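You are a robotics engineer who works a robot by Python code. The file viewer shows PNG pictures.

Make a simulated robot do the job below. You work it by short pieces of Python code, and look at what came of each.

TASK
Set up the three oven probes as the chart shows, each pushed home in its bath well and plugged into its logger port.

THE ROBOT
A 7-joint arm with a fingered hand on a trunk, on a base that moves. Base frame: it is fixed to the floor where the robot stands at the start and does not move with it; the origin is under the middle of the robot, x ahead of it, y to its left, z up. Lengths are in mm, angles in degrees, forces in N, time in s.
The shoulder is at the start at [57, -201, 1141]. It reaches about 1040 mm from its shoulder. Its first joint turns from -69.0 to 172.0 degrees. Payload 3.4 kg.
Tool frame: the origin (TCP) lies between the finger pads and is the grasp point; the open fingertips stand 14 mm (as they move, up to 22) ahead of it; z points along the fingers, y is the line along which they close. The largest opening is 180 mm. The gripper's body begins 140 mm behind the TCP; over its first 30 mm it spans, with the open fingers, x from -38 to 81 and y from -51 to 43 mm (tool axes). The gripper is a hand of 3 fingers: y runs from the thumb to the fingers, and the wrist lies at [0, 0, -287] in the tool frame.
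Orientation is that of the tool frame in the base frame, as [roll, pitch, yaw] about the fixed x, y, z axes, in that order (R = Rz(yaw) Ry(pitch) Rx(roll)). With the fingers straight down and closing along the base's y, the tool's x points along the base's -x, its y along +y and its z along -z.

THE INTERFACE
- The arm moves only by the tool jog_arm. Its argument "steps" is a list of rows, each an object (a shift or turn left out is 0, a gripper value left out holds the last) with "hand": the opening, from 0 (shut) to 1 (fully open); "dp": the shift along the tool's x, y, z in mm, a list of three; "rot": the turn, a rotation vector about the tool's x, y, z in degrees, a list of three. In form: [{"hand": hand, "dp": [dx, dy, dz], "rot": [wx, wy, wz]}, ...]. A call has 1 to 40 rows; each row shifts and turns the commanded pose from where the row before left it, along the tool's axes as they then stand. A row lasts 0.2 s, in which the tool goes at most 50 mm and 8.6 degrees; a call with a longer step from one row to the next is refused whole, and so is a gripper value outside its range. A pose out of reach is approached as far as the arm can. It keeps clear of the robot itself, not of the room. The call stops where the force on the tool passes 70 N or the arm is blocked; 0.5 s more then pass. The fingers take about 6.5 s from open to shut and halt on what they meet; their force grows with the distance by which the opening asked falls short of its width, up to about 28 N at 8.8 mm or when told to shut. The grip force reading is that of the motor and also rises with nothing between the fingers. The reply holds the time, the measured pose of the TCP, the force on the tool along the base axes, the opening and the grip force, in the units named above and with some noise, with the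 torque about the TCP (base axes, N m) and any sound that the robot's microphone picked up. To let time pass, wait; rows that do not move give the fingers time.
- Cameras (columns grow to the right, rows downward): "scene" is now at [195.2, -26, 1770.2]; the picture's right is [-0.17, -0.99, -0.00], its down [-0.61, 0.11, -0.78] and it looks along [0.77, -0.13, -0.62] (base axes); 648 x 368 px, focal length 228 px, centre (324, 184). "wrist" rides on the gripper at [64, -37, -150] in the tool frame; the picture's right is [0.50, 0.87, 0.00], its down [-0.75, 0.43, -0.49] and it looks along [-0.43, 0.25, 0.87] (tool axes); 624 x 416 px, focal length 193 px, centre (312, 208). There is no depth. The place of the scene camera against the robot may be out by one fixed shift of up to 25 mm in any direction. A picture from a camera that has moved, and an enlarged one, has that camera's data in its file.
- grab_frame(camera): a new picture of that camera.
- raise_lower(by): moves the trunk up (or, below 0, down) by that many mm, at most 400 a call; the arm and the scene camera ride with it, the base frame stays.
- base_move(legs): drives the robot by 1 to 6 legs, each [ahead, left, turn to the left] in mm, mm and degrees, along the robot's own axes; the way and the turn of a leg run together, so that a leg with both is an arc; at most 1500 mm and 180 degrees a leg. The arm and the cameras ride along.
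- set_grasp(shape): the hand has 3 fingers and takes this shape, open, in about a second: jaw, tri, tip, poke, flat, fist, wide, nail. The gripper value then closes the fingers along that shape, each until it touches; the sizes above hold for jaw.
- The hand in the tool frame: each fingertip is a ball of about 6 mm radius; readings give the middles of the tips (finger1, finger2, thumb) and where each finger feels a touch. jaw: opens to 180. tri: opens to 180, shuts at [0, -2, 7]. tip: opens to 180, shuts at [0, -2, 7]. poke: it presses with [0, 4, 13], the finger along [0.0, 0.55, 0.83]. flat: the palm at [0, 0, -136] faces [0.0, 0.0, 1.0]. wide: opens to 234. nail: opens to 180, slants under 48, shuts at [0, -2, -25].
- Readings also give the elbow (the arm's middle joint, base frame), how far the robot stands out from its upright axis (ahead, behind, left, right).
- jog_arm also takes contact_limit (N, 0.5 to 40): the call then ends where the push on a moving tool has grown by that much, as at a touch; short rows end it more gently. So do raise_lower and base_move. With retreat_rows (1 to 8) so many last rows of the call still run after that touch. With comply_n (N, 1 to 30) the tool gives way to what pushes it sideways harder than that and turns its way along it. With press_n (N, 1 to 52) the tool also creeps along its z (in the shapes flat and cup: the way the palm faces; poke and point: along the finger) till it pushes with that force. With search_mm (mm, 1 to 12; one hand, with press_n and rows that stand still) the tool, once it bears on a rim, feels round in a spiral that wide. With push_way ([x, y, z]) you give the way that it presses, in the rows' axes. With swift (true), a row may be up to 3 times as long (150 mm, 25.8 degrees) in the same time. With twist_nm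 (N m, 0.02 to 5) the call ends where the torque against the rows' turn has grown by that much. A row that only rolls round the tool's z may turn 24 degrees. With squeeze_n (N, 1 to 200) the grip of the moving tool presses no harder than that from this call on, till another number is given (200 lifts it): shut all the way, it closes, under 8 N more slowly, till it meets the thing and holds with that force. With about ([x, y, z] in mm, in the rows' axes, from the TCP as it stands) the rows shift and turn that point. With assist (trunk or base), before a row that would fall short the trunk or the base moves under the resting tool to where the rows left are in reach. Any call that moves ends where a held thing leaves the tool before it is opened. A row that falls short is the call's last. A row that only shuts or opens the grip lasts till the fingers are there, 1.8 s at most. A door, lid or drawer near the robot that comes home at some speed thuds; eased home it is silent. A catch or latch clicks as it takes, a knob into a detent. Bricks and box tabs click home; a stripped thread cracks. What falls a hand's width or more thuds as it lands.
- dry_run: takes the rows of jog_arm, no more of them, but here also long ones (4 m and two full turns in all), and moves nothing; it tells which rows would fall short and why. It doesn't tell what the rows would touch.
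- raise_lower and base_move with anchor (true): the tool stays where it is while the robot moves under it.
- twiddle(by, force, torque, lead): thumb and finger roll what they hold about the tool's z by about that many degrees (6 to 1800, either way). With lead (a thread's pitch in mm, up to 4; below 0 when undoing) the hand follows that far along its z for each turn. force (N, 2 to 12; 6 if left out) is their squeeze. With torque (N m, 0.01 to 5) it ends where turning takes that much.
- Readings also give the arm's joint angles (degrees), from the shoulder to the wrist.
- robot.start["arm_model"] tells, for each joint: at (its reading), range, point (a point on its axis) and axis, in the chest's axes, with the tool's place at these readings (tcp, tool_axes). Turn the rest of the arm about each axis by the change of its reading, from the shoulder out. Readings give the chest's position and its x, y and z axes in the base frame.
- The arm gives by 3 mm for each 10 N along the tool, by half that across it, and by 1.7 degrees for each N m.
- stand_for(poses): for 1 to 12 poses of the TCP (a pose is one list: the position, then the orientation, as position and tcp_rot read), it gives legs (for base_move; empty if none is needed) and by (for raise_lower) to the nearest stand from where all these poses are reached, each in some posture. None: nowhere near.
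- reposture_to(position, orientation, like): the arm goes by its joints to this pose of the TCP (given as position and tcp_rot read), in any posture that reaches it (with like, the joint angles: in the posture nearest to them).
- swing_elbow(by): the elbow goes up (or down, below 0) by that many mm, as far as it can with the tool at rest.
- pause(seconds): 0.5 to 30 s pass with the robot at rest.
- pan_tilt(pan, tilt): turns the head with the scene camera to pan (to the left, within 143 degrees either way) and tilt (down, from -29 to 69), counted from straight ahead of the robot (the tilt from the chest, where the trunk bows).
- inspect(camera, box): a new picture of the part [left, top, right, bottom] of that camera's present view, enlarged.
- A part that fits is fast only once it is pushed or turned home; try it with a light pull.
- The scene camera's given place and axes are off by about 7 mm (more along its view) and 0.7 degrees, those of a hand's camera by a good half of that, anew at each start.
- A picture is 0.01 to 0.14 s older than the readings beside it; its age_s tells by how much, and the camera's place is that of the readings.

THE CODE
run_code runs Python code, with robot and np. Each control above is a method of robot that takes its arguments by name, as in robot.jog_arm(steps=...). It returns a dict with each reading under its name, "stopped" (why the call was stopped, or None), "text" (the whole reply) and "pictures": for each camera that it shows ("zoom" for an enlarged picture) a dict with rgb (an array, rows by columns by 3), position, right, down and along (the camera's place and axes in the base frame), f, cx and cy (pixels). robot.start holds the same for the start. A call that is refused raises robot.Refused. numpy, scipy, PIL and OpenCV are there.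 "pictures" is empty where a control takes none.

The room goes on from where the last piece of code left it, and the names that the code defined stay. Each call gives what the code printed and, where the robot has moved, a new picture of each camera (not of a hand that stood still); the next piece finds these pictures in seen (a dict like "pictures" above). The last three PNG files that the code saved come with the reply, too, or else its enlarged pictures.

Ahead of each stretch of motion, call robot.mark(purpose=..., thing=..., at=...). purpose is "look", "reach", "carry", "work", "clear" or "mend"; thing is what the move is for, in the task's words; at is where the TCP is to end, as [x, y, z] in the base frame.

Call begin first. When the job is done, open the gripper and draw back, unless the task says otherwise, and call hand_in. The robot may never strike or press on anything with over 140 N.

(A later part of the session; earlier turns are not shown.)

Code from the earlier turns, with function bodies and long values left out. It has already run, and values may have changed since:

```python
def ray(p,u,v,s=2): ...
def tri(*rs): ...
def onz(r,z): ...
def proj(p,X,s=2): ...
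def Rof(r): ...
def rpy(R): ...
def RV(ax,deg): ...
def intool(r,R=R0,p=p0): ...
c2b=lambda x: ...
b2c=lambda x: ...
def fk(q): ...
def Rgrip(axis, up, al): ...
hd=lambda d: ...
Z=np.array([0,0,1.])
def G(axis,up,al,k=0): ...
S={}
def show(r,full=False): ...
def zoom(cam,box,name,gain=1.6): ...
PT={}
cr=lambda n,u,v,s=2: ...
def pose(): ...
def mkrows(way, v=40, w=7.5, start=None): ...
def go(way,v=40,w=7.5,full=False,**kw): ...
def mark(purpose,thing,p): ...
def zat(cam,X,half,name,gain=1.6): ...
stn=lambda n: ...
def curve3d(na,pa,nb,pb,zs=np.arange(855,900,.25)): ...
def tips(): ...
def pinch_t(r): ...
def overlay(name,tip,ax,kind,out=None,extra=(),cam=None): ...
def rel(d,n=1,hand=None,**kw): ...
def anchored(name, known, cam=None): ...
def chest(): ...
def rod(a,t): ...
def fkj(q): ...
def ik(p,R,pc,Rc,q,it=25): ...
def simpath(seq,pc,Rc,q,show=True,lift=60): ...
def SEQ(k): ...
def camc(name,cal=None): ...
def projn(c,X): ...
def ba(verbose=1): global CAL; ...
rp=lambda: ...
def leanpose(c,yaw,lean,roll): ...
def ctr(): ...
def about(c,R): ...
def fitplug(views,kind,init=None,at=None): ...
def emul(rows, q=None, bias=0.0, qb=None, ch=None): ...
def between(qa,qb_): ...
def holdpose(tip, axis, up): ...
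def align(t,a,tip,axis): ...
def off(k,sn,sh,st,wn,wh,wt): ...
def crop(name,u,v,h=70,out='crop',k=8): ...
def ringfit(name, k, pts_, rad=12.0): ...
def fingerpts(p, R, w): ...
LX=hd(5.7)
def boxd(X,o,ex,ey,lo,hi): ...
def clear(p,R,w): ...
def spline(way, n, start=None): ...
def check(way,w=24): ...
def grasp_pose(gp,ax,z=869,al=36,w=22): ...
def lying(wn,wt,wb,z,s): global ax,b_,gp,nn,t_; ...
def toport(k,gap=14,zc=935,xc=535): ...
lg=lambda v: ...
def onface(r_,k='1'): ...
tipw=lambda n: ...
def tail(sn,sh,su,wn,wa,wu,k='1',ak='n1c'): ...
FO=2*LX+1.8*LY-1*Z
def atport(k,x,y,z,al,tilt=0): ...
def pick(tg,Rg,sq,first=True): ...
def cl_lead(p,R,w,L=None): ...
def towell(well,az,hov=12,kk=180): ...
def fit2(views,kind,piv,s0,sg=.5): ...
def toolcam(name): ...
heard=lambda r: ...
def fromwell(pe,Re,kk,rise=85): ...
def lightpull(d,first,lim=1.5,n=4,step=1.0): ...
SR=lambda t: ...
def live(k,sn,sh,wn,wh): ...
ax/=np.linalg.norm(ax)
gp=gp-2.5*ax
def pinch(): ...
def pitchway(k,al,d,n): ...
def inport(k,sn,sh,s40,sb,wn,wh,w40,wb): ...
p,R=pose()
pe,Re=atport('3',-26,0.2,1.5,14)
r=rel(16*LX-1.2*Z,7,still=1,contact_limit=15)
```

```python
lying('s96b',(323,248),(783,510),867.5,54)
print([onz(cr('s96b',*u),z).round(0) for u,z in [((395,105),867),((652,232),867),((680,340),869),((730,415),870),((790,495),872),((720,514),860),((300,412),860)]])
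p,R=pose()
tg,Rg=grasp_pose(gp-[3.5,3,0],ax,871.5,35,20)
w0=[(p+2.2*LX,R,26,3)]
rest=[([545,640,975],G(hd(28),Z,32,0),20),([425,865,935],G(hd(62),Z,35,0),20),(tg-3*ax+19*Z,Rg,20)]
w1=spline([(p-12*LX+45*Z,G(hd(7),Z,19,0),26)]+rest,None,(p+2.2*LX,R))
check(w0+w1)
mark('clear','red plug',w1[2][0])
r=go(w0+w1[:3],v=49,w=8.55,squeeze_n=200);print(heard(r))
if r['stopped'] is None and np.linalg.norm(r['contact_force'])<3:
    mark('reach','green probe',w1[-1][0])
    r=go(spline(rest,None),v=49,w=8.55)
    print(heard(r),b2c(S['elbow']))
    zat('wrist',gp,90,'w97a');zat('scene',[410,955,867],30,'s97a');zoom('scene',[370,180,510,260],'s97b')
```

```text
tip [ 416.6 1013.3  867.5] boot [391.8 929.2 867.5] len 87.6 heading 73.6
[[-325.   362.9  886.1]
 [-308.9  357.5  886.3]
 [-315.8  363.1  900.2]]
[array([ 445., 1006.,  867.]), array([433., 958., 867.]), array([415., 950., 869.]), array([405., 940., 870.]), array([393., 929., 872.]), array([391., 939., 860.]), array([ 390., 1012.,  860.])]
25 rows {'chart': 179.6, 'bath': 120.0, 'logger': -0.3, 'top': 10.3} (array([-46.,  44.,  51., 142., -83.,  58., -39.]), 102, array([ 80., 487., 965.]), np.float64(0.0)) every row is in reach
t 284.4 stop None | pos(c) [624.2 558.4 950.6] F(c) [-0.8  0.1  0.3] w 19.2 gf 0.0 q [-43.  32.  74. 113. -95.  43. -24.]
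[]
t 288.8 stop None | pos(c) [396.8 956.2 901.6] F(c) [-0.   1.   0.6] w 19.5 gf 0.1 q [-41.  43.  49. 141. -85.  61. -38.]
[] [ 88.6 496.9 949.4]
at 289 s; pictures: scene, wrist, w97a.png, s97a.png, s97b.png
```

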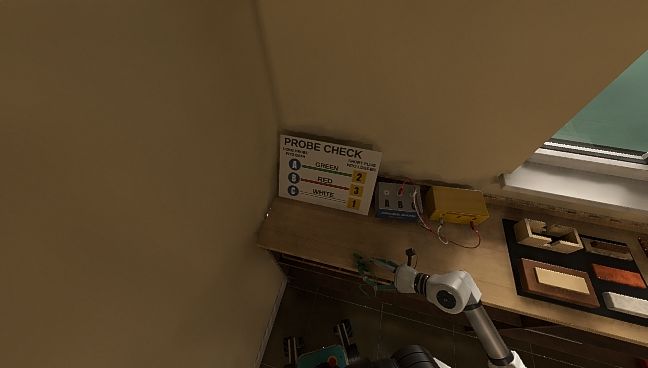

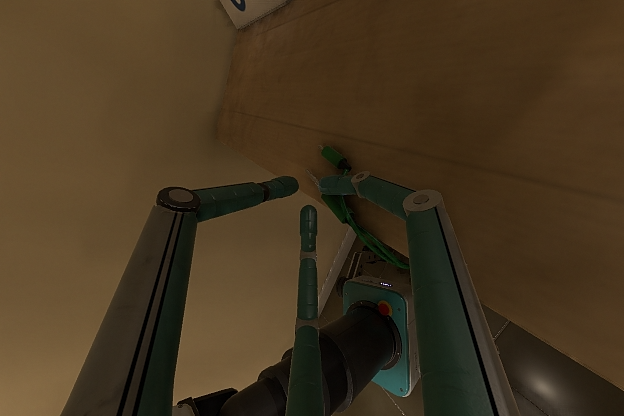

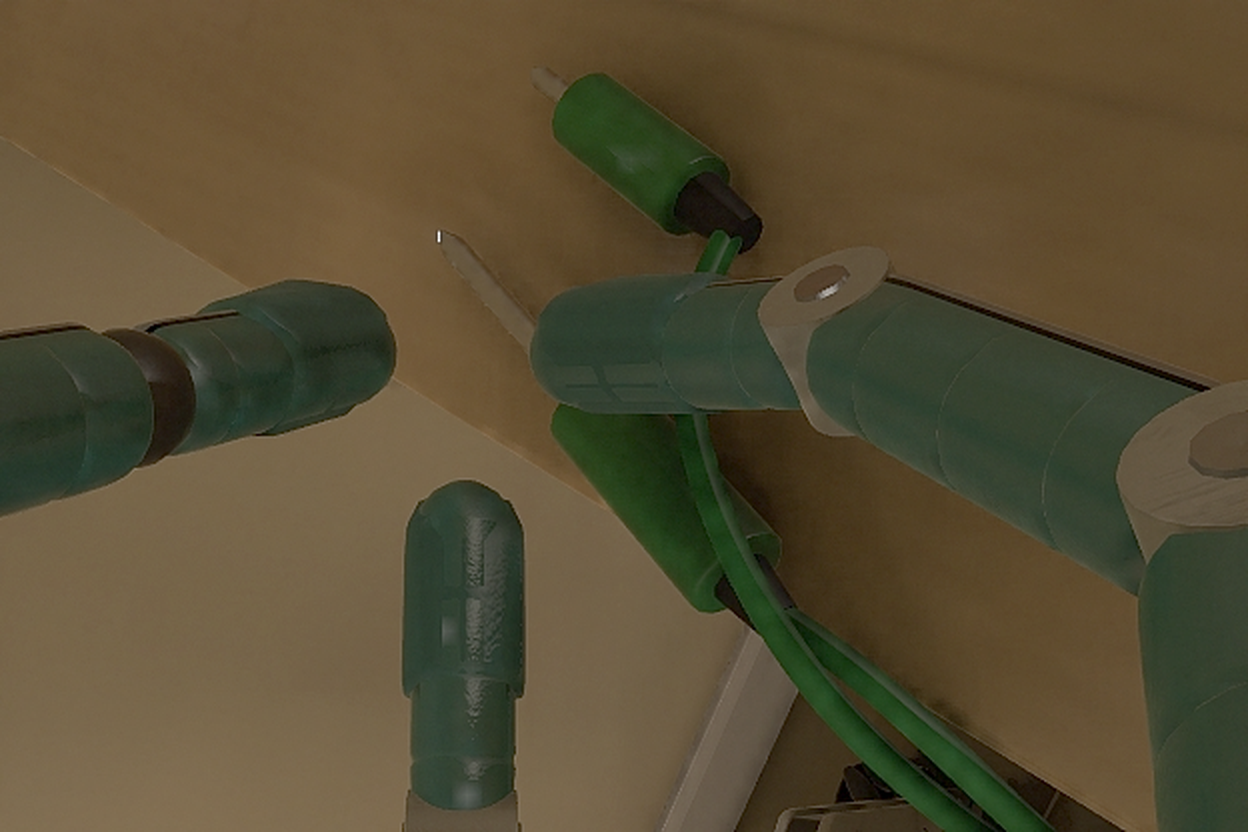

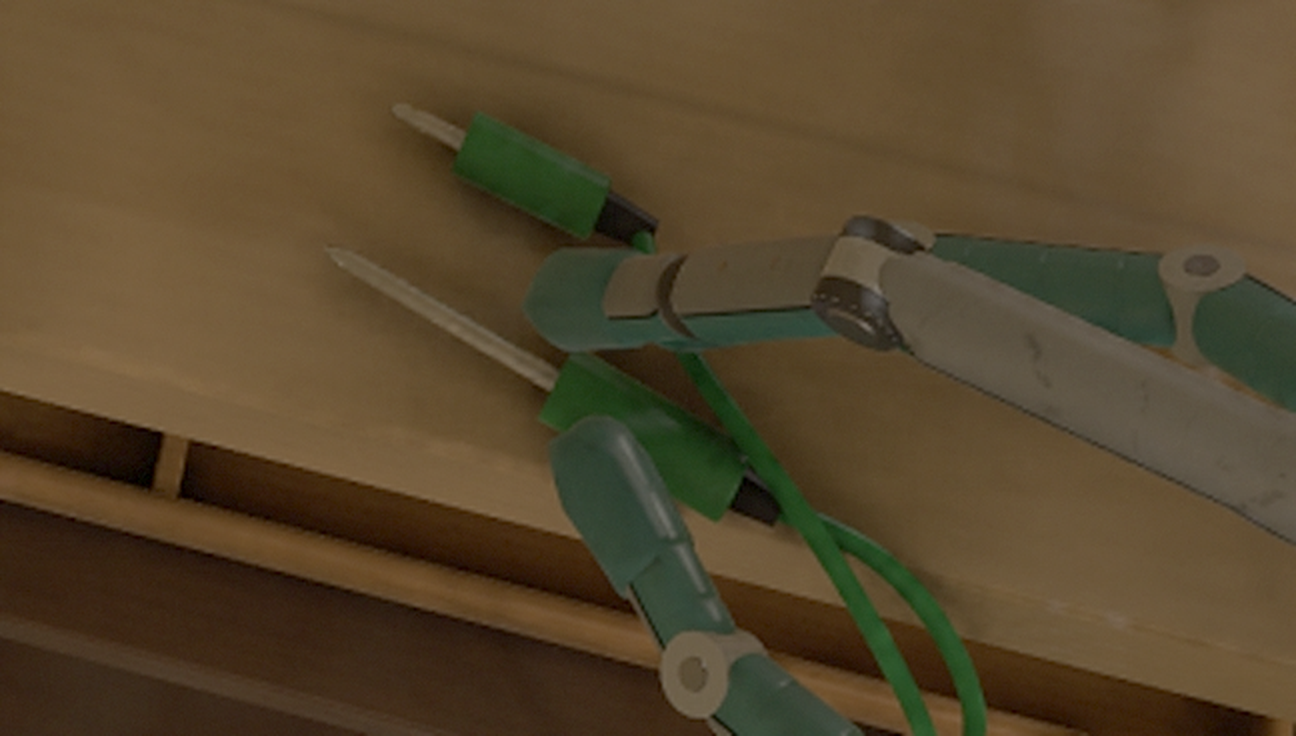

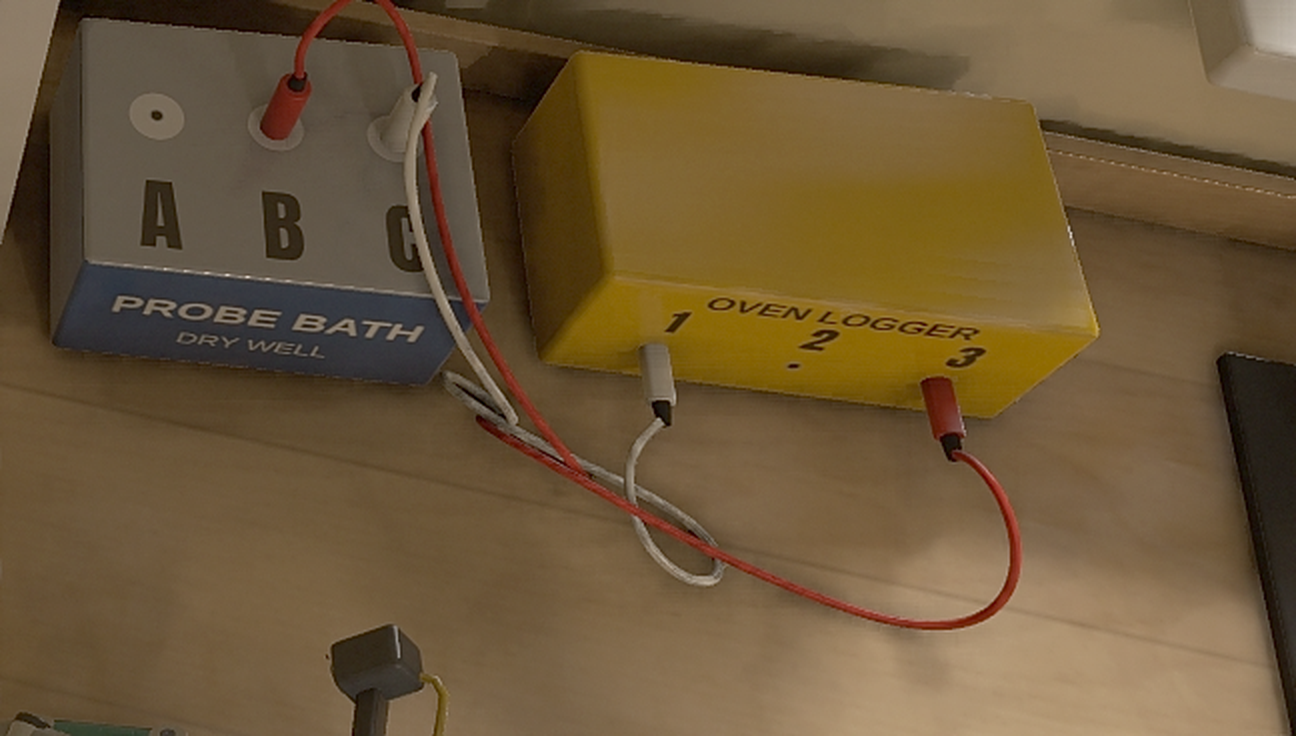

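```python
lying('w97a',(438,231),(787,617),867.5,54)
print('edge',[onz(cr('w97a',*u),860.3) for u in((245,288),(605,505),(1200,818))],'plug',onz(cr('w97a',533,70),866.8),onz(cr('w97a',745,232),866.8))
tg,Rg=grasp_pose(gp,ax,871.3,35,20)
for X,Y,h in((415,1050,66),(415,1050,73),(415,1055,80),(412,1058,88),(425,1065,75)):
    t2,R2=grasp_pose(np.array([X,Y,0.]),hd(h),871.3,35,20)
    print(X,Y,h);check([(tg,Rg,20),(t2,R2,None,4)])
```

```text
tip [ 413.4 1010.9  867.5] boot [388.8 925.7 867.5] len 88.7 heading 73.9
[[ -0.8  13.5 890.6]
 [ -0.5 -15.  891. ]
 [ 12.5  -0.8 910.9]]
edge [array([ 386.5, 1069.3,  860.3]), array([386.9, 964.3, 860.3]), array([391.3, 877.8, 860.3])] plug [ 441.3 1002.9  866.8] [429.7 954.1 866.8]
415 1050 66
5 rows {'chart': 153.8, 'bath': 168.3, 'logger': 244.7, 'top': 2.5} (array([ -18.,   49.,   22.,  144., -112.,   59.,   -8.]), 171, array([192., 531., 909.]), np.float64(7.8)) would fall short: row 4, 5 (row 4: joint 4 at its end (1 is at the shoulder); short by 12.0 mm and 1.0 degrees; the last pose is in reach with the trunk moved by 50.0 mm; with assist the robot looks for a place from which the rows are in reach)
415 1050 73
5 rows {'chart': 149.6, 'bath': 153.8, 'logger': 244.7, 'top': 2.5} (array([ -22.,   58.,   23.,  142., -105.,   51.,  -13.]), 179, array([214., 505., 957.]), np.float64(0.0)) every row is in reach
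415 1055 80
5 rows {'chart': 145.7, 'bath': 140.1, 'logger': 244.7, 'top': 2.5} (array([-20.,  62.,  19., 137., -95.,  49., -24.]), 172, array([233., 503., 972.]), np.float64(0.0)) every row is in reach
412 1058 88
5 rows {'chart': 141.9, 'bath': 128.9, 'logger': 225.1, 'top': 2.5} (array([-17.,  65.,  15., 133., -85.,  50., -36.]), 167, array([252., 505., 983.]), np.float64(0.0)) every row is in reach
425 1065 75
5 rows {'chart': 139.8, 'bath': 141.1, 'logger': 244.7, 'top': 2.5} (array([ -16.,   62.,   16.,  139., -104.,   49.,  -13.]), 169, array([246., 509., 969.]), np.float64(0.0)) every row is in reach
at 289 s; pictures: scene, wrist
```

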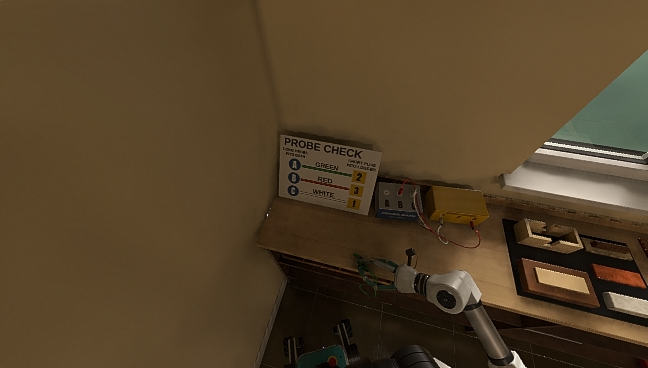

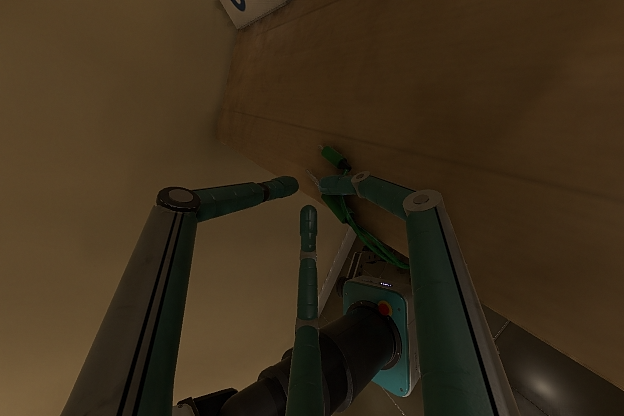

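```python
mark('reach','green probe',tg)
r=go([(tg+[0,0,4],Rg,20,2),(tg,Rg,20,2),(tg,Rg,0,1)],squeeze_n=1.5)
print(rp(),S['touch'])
zat('wrist',gp,70,'w98a');zat('scene',[410,955,867],30,'s98a')
```

```text
t 291.1 stop None | pos(c) [398.3 955.7 881.2] F(c) [ 0.6 -0.1 -0.6] w 4.6 gf 2.1 q [-42.  41.  46. 140. -86.  60. -41.]
[[  1.2  12.  871.8]
 [  0.3 -11.  871.6]
 [  6.2   1.2 881.6]] [[7.1, 6.6, 9.5], [-7.6, 7.4, 9.4], [-0.5, -0.9, 9.4]]
at 292 s; pictures: scene, wrist, w98a.png, s98a.png
```

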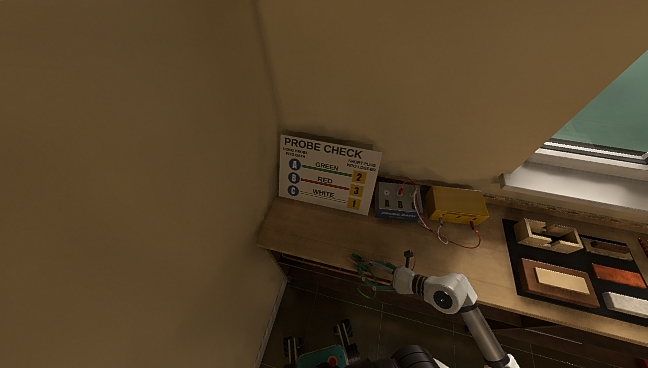

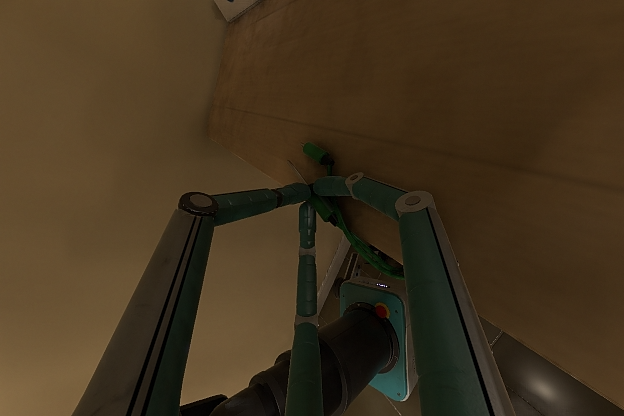

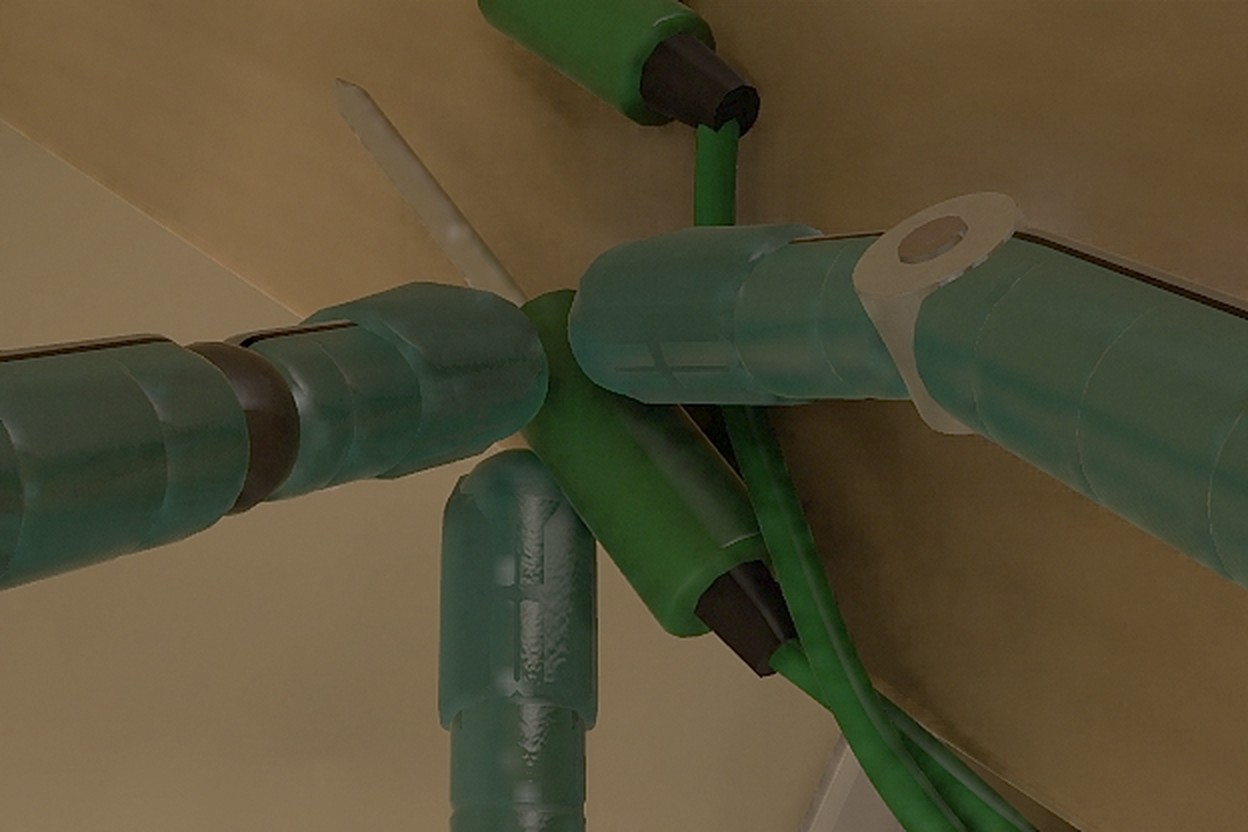

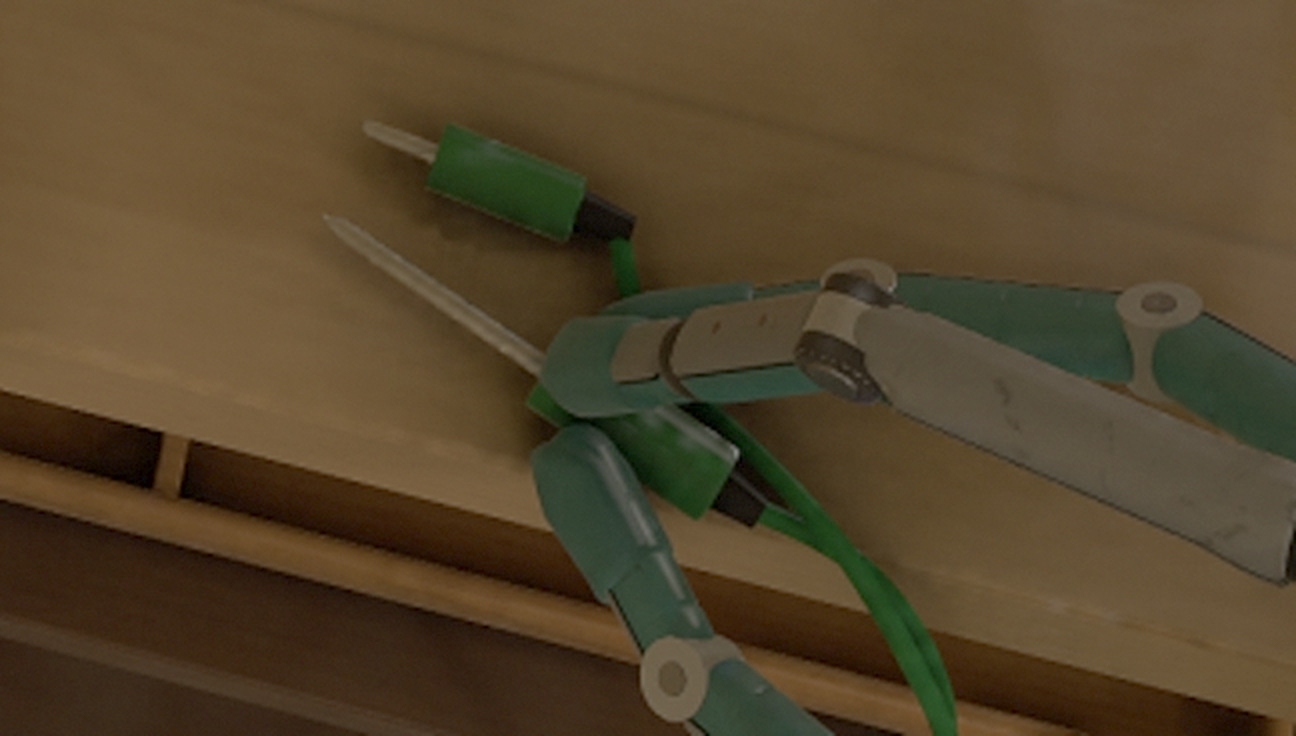

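```python
p,R=pose();c0=ctr();R1=RV(Z,4)@R
mark('carry','green probe (clear of the edge and the other lead)',about(c0+[14,100,-1],R1))
r=go([(about(c0+[4,45,-0.8],R1),R1,None,4)]);print(S['touch'],tips())
zat('wrist',ctr()-10*Z,80,'w99a');zat('scene',[415,990,867],34,'s99a')
```

```text
t 293.6 stop None | pos(c) [400.6 998.3 880.6] F(c) [ 0.1  0.3 -0.2] w 4.3 gf 1.2 q [-35.  49.  36. 140. -90.  56. -36.]
[[6.0, 5.4, 8.1], [-7.7, 7.0, 8.3], [0.1, -0.3, 10.1]] [[ 412.6  999.2  872.3]
 [ 389.3 1003.4  871.1]
 [ 402.8 1006.4  881. ]]
at 294 s; pictures: scene, wrist, w99a.png, s99a.png
```

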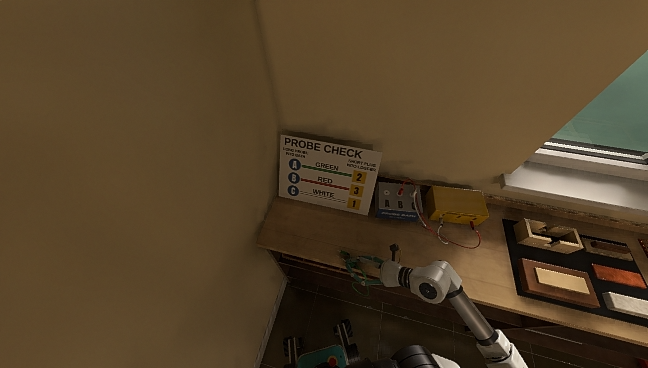

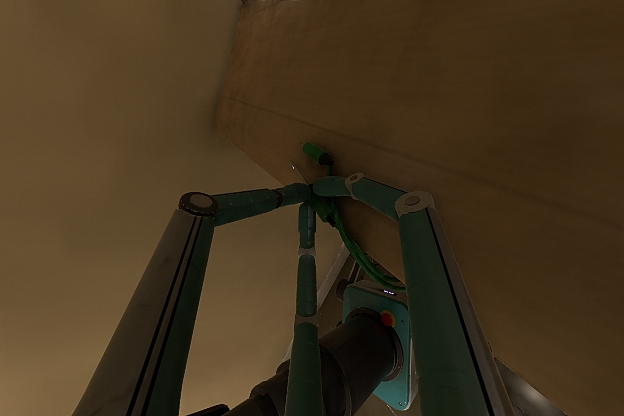

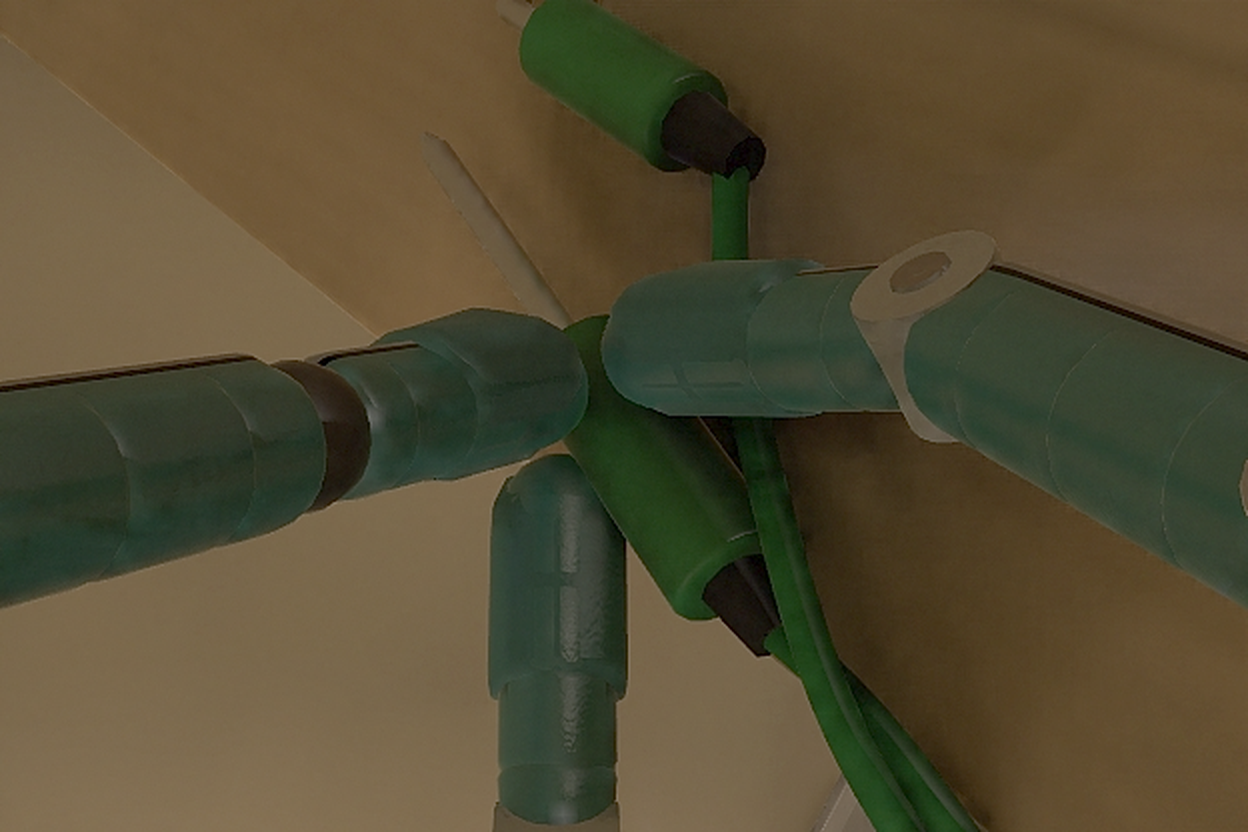

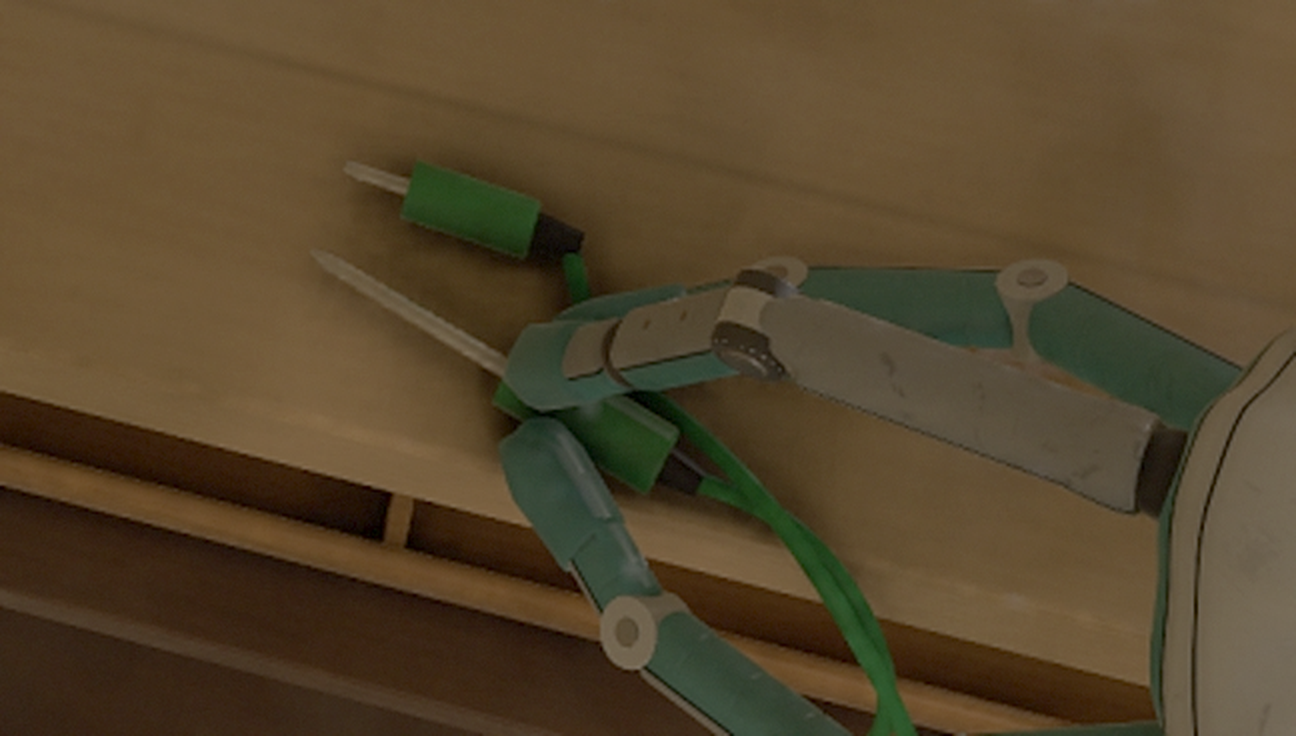

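```python
p,R=pose();c0=ctr();R1=RV(Z,-8)@R
way=[(about(c0+[55,22,-0.5],R1),R1,None,4)]
check(way)
mark('carry','green probe (clear of the edge and the other lead)',way[-1][0])
r=go(way);print(S['touch'],tips())
zat('wrist',ctr()-10*Z,90,'w100a');zat('scene',[440,1000,867],40,'s100a')
```

```text
4 rows {'chart': 115.8, 'bath': 124.8, 'logger': 243.5, 'top': 0.7} (array([ -25.,   56.,   28.,  137., -101.,   52.,  -19.]), 171, array([197., 504., 951.]), np.float64(0.0)) every row is in reach
t 295.2 stop None | pos(c) [ 454.3 1021.3  877.8] F(c) [-0.2 -1.2  1.3] w 3.6 gf 1.7 q [ -25.   57.   28.  137. -100.   51.  -19.]
[[4.5, 6.0, 8.9], [-8.8, 6.3, 7.7], [0.3, 0.4, 9.9]] [[ 464.6 1021.   869.2]
 [ 444.7 1028.9  869.7]
 [ 457.6 1029.   878.1]]
at 296 s; pictures: scene, wrist, w100a.png, s100a.png
```

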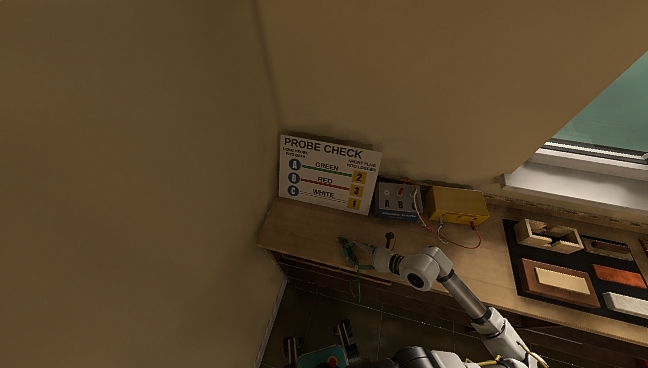

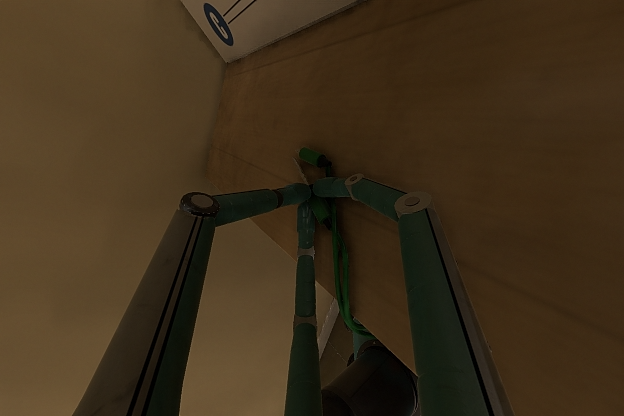

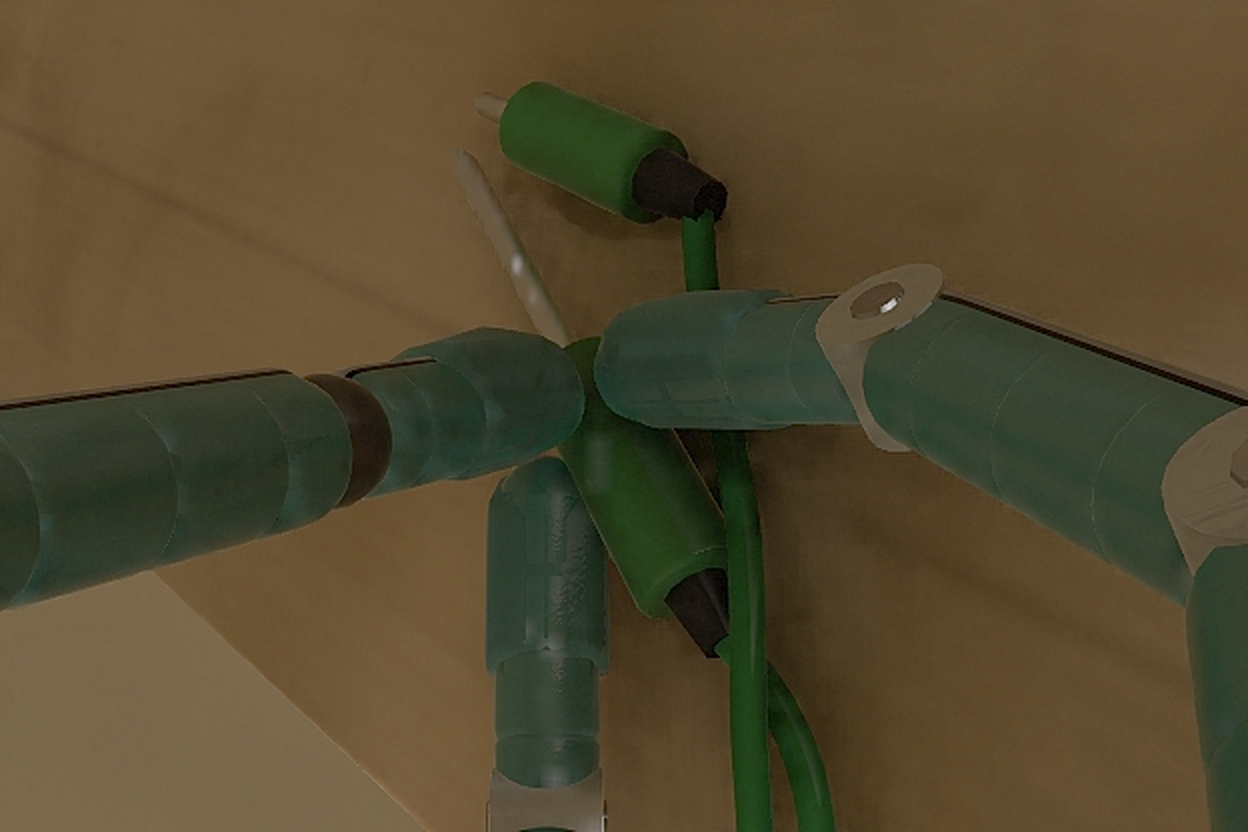

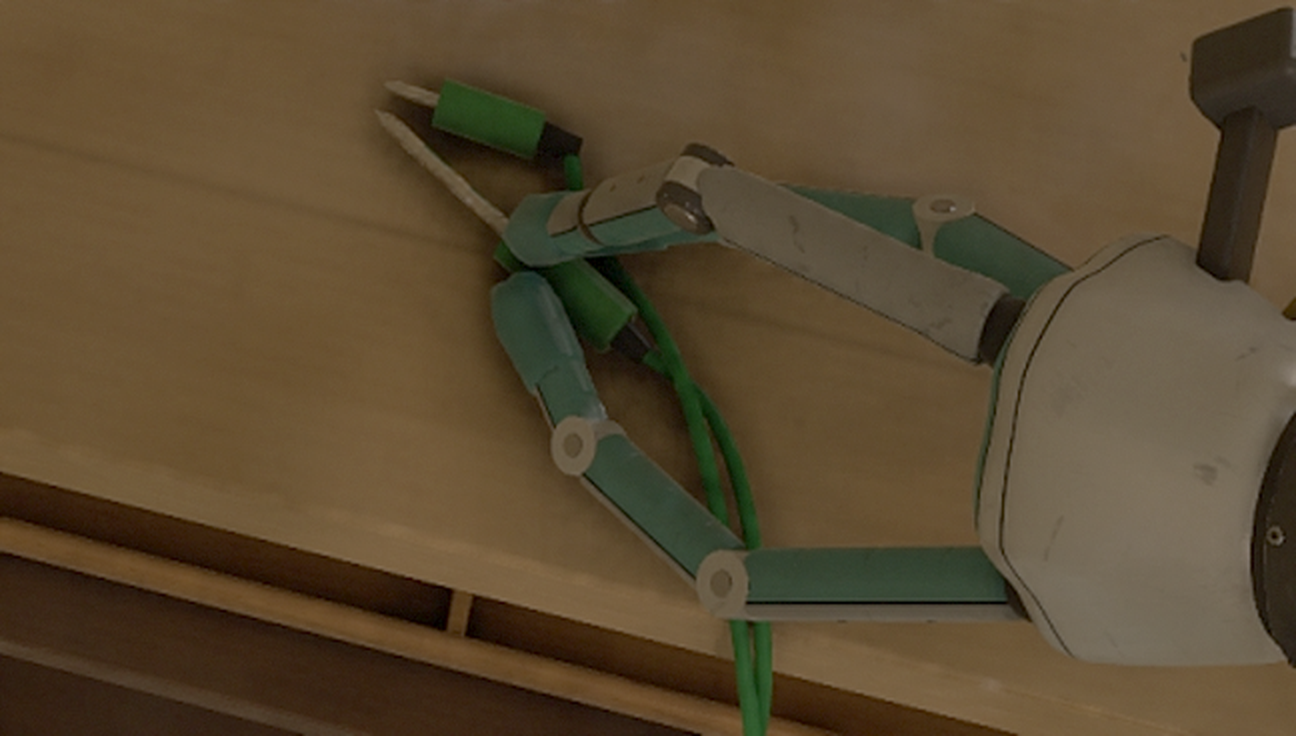

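```python
p,R=pose();T=tips();o=np.r_[(T[0,:2]+T[1,:2])/2,867.5]
def mv(d,roll,yaw):
    D=RV(Z,yaw)@RV(hd(62),roll);return (o+np.array(d)+D@(p-o),D@R,None)
way=[mv([-2,4,2.5],-17,2),mv([-8,25,2.5],-17,6)+(2,),mv([-12,48,2.5],-10,10)+(2,)]
check(way)
mark('carry','green probe (clear of the other lead)',way[-1][0])
r=go(way);print(S['touch'],tips())
zat('wrist',ctr()-10*Z,90,'w101a');zat('scene',[440,1030,867],40,'s101a')
```

```text
7 rows {'chart': 122.9, 'bath': 133.6, 'logger': 262.4, 'top': -3.1} (array([  -6.,   51.,   14.,  138., -108.,   62.,  -25.]), 138, array([241., 551., 904.]), np.float64(3.2)) every row is in reach
t 297.9 stop stopped in row 7: the held thing left the tool; the commanded pose is now the measured one | pos(c) [ 440.5 1071.4  881.3] F(c) [ 0.4 -1.8  1. ] w 2.7 gf 1.6 q [  -6.   50.   14.  138. -109.   63.  -25.]
[[6.0, 5.3, 11.0], [-6.3, 7.4, 7.5], None] [[ 452.5 1073.4  875.6]
 [ 432.8 1076.1  871.7]
 [ 442.  1078.9  880.6]]
at 299 s; pictures: scene, wrist, w101a.png, s101a.png
```

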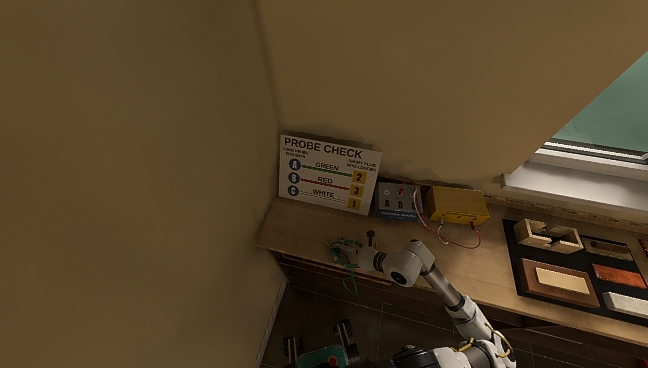

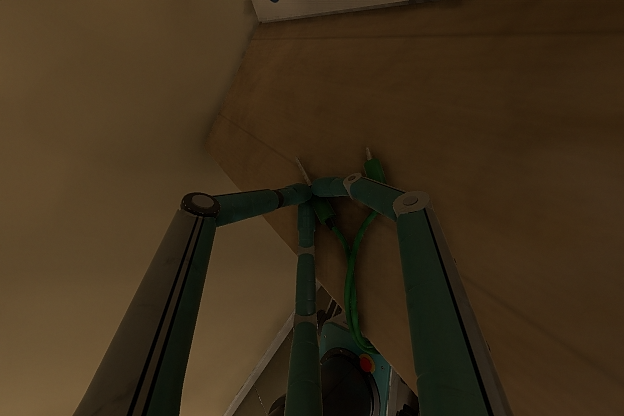

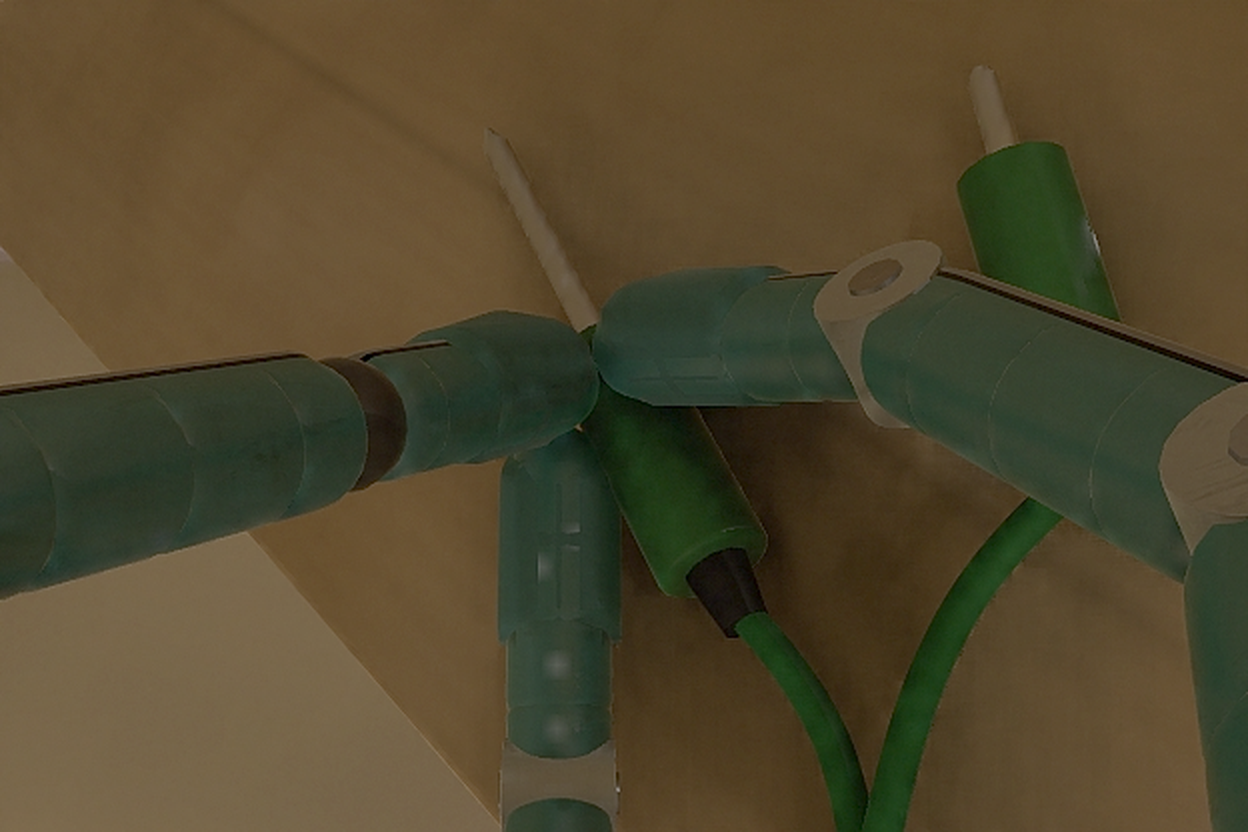

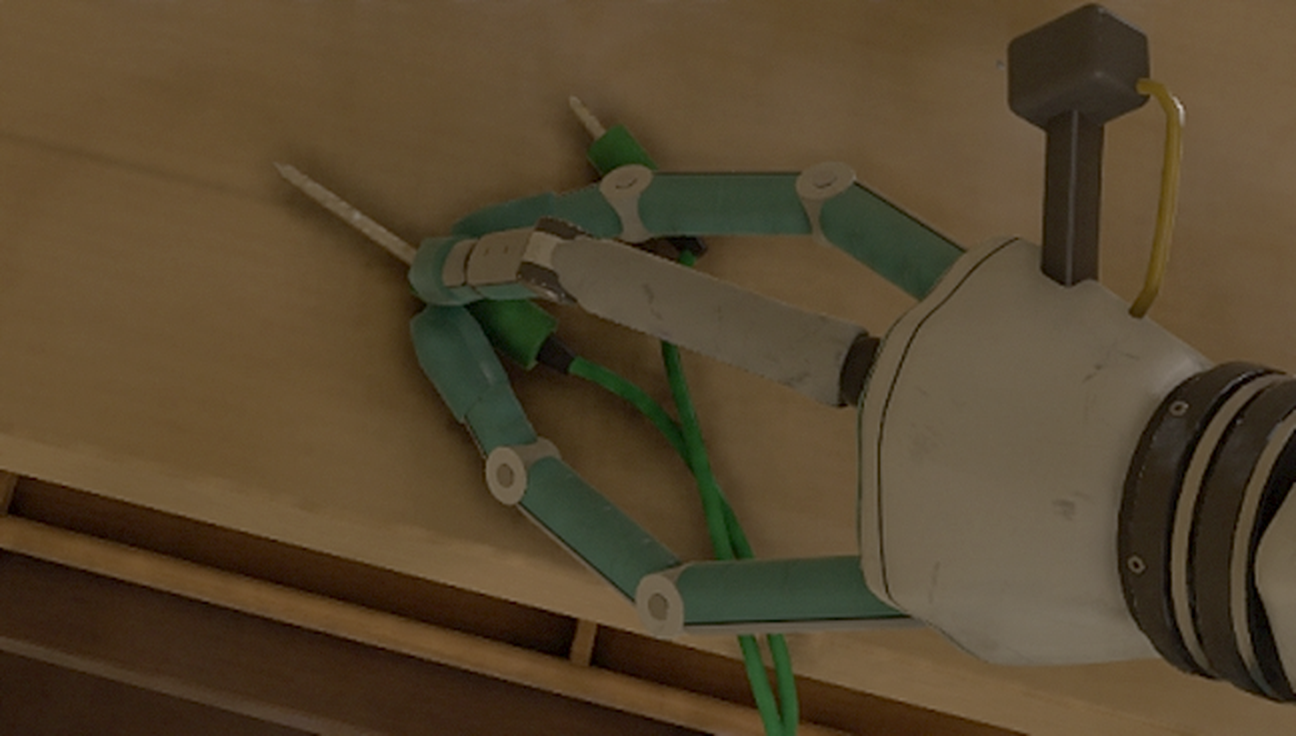

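```python
lying('w101a',(487,128),(745,623),867.5,65)
print(gp,onz(cr('w101a',980,66),866.8),onz(cr('s101a',572,97),866.8),onz(cr('s101a',692,252),866.8),onz(cr('s101a',275,163),867.5))
for X,Y,h in((440,1092,72),(443,1095,76),(440,1095,80),(436,1090,84)):
    t2,R2=grasp_pose(np.array([X,Y,0.]),hd(h),866,34,20)
    F=fingerpts(t2,R2,20)[0];pl=np.linspace([478,1046,866.8],[446,1009,866.8],21)
    print(X,Y,h,'plug',np.linalg.norm(F[:,None]-pl[None,6:17],axis=2).min().round(1),np.linalg.norm(F[:,None]-pl[None],axis=2).min().round(1));check([(t2+[3,11,4],R2,None,3),(t2,R2,None,2)])
```

```text
tip [ 464.2 1126.   867.5] boot [ 431.6 1045.9  867.5] len 86.5 heading 67.9
[[ 11.5   9.  875.6]
 [  6.5 -10.3 871.7]
 [ 12.7  -2.8 880.6]]
[ 439.9 1066.2  867.5] [ 498.3 1059.3  866.8] [ 502.  1061.4  866.8] [ 470.3 1025.1  866.8] [ 467.8 1128.7  867.5]
440 1092 72 plug 14.3 14.3
5 rows {'chart': 125.0, 'bath': 135.3, 'logger': 272.4, 'top': -2.8} (array([  -3.,   46.,   10.,  138., -113.,   64.,  -12.]), 120, array([235., 577., 875.]), np.float64(0.0)) every row is in reach
443 1095 76 plug 14.6 13.2
5 rows {'chart': 120.1, 'bath': 126.1, 'logger': 255.6, 'top': -2.8} (array([  -2.,   47.,    9.,  135., -108.,   63.,  -18.]), 112, array([245., 577., 881.]), np.float64(0.0)) every row is in reach
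440 1095 80 plug 15.3 13.7
5 rows {'chart': 120.6, 'bath': 122.0, 'logger': 242.8, 'top': -2.8} (array([  -1.,   48.,    8.,  133., -103.,   63.,  -23.]), 108, array([251., 574., 886.]), np.float64(0.0)) every row is in reach
436 1090 84 plug 14.5 13.1
5 rows {'chart': 121.9, 'bath': 117.7, 'logger': 228.9, 'top': -2.8} (array([ -1.,  49.,   8., 131., -98.,  63., -29.]), 108, array([252., 570., 891.]), np.float64(0.0)) every row is in reach
at 299 s; pictures: scene, wrist
```

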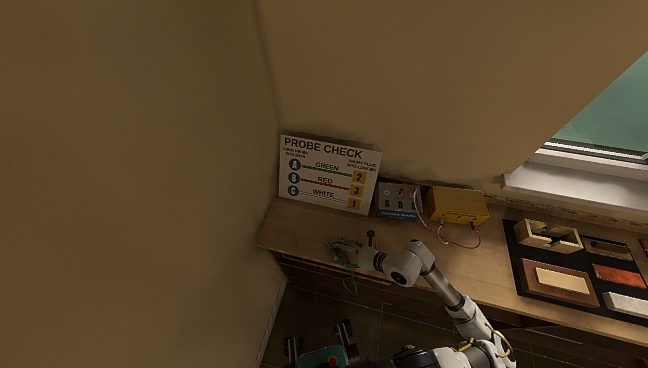

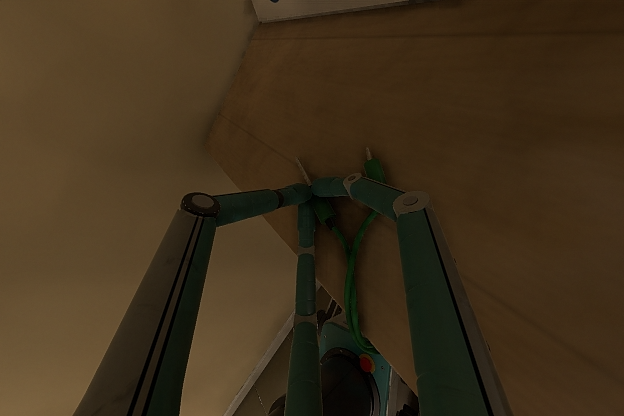

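```python
tg,Rg=grasp_pose(gp,hd(67),868,34,20)
F=fingerpts(tg-2*Z,Rg,20)[0];pl=np.linspace([498,1059,866.8],[467,1022.5,866.8],21)
print(np.linalg.norm(F[:,None]-pl[None,6:17],axis=2).min().round(1),np.linalg.norm(F[:,None]-pl[None],axis=2).min().round(1))
p,R=pose()
way=[(p,R,21,2),(tg+2*Z,Rg,20,3)]
ok=check(way+[(tg-12*Z,Rg,None)])
if ok:
    mark('reach','green probe',tg)
    r=go(way);print(rp(),b2c(S['elbow']))
    zat('wrist',gp,80,'w102a');zat('scene',[440,1030,867],40,'s102a')
```

```text
16.7 11.8
6 rows {'chart': 123.7, 'bath': 138.7, 'logger': 265.6, 'top': -12.8} (array([ -12.,   44.,   17.,  141., -115.,   62.,  -12.]), 138, array([194., 564., 873.]), np.float64(0.0)) every row is in reach
t 301.7 stop None | pos(c) [ 441.8 1064.4  881. ] F(c) [0.2 0.6 0.1] w 20.4 gf 0.0 q [ -10.   44.   18.  142. -114.   64.  -10.]
[[  0.3  16.2 870.4]
 [  0.3 -12.4 871. ]
 [ 14.    3.2 890.2]] [207.6 564.6 875.1]
at 302 s; pictures: scene, wrist, w102a.png, s102a.png
```

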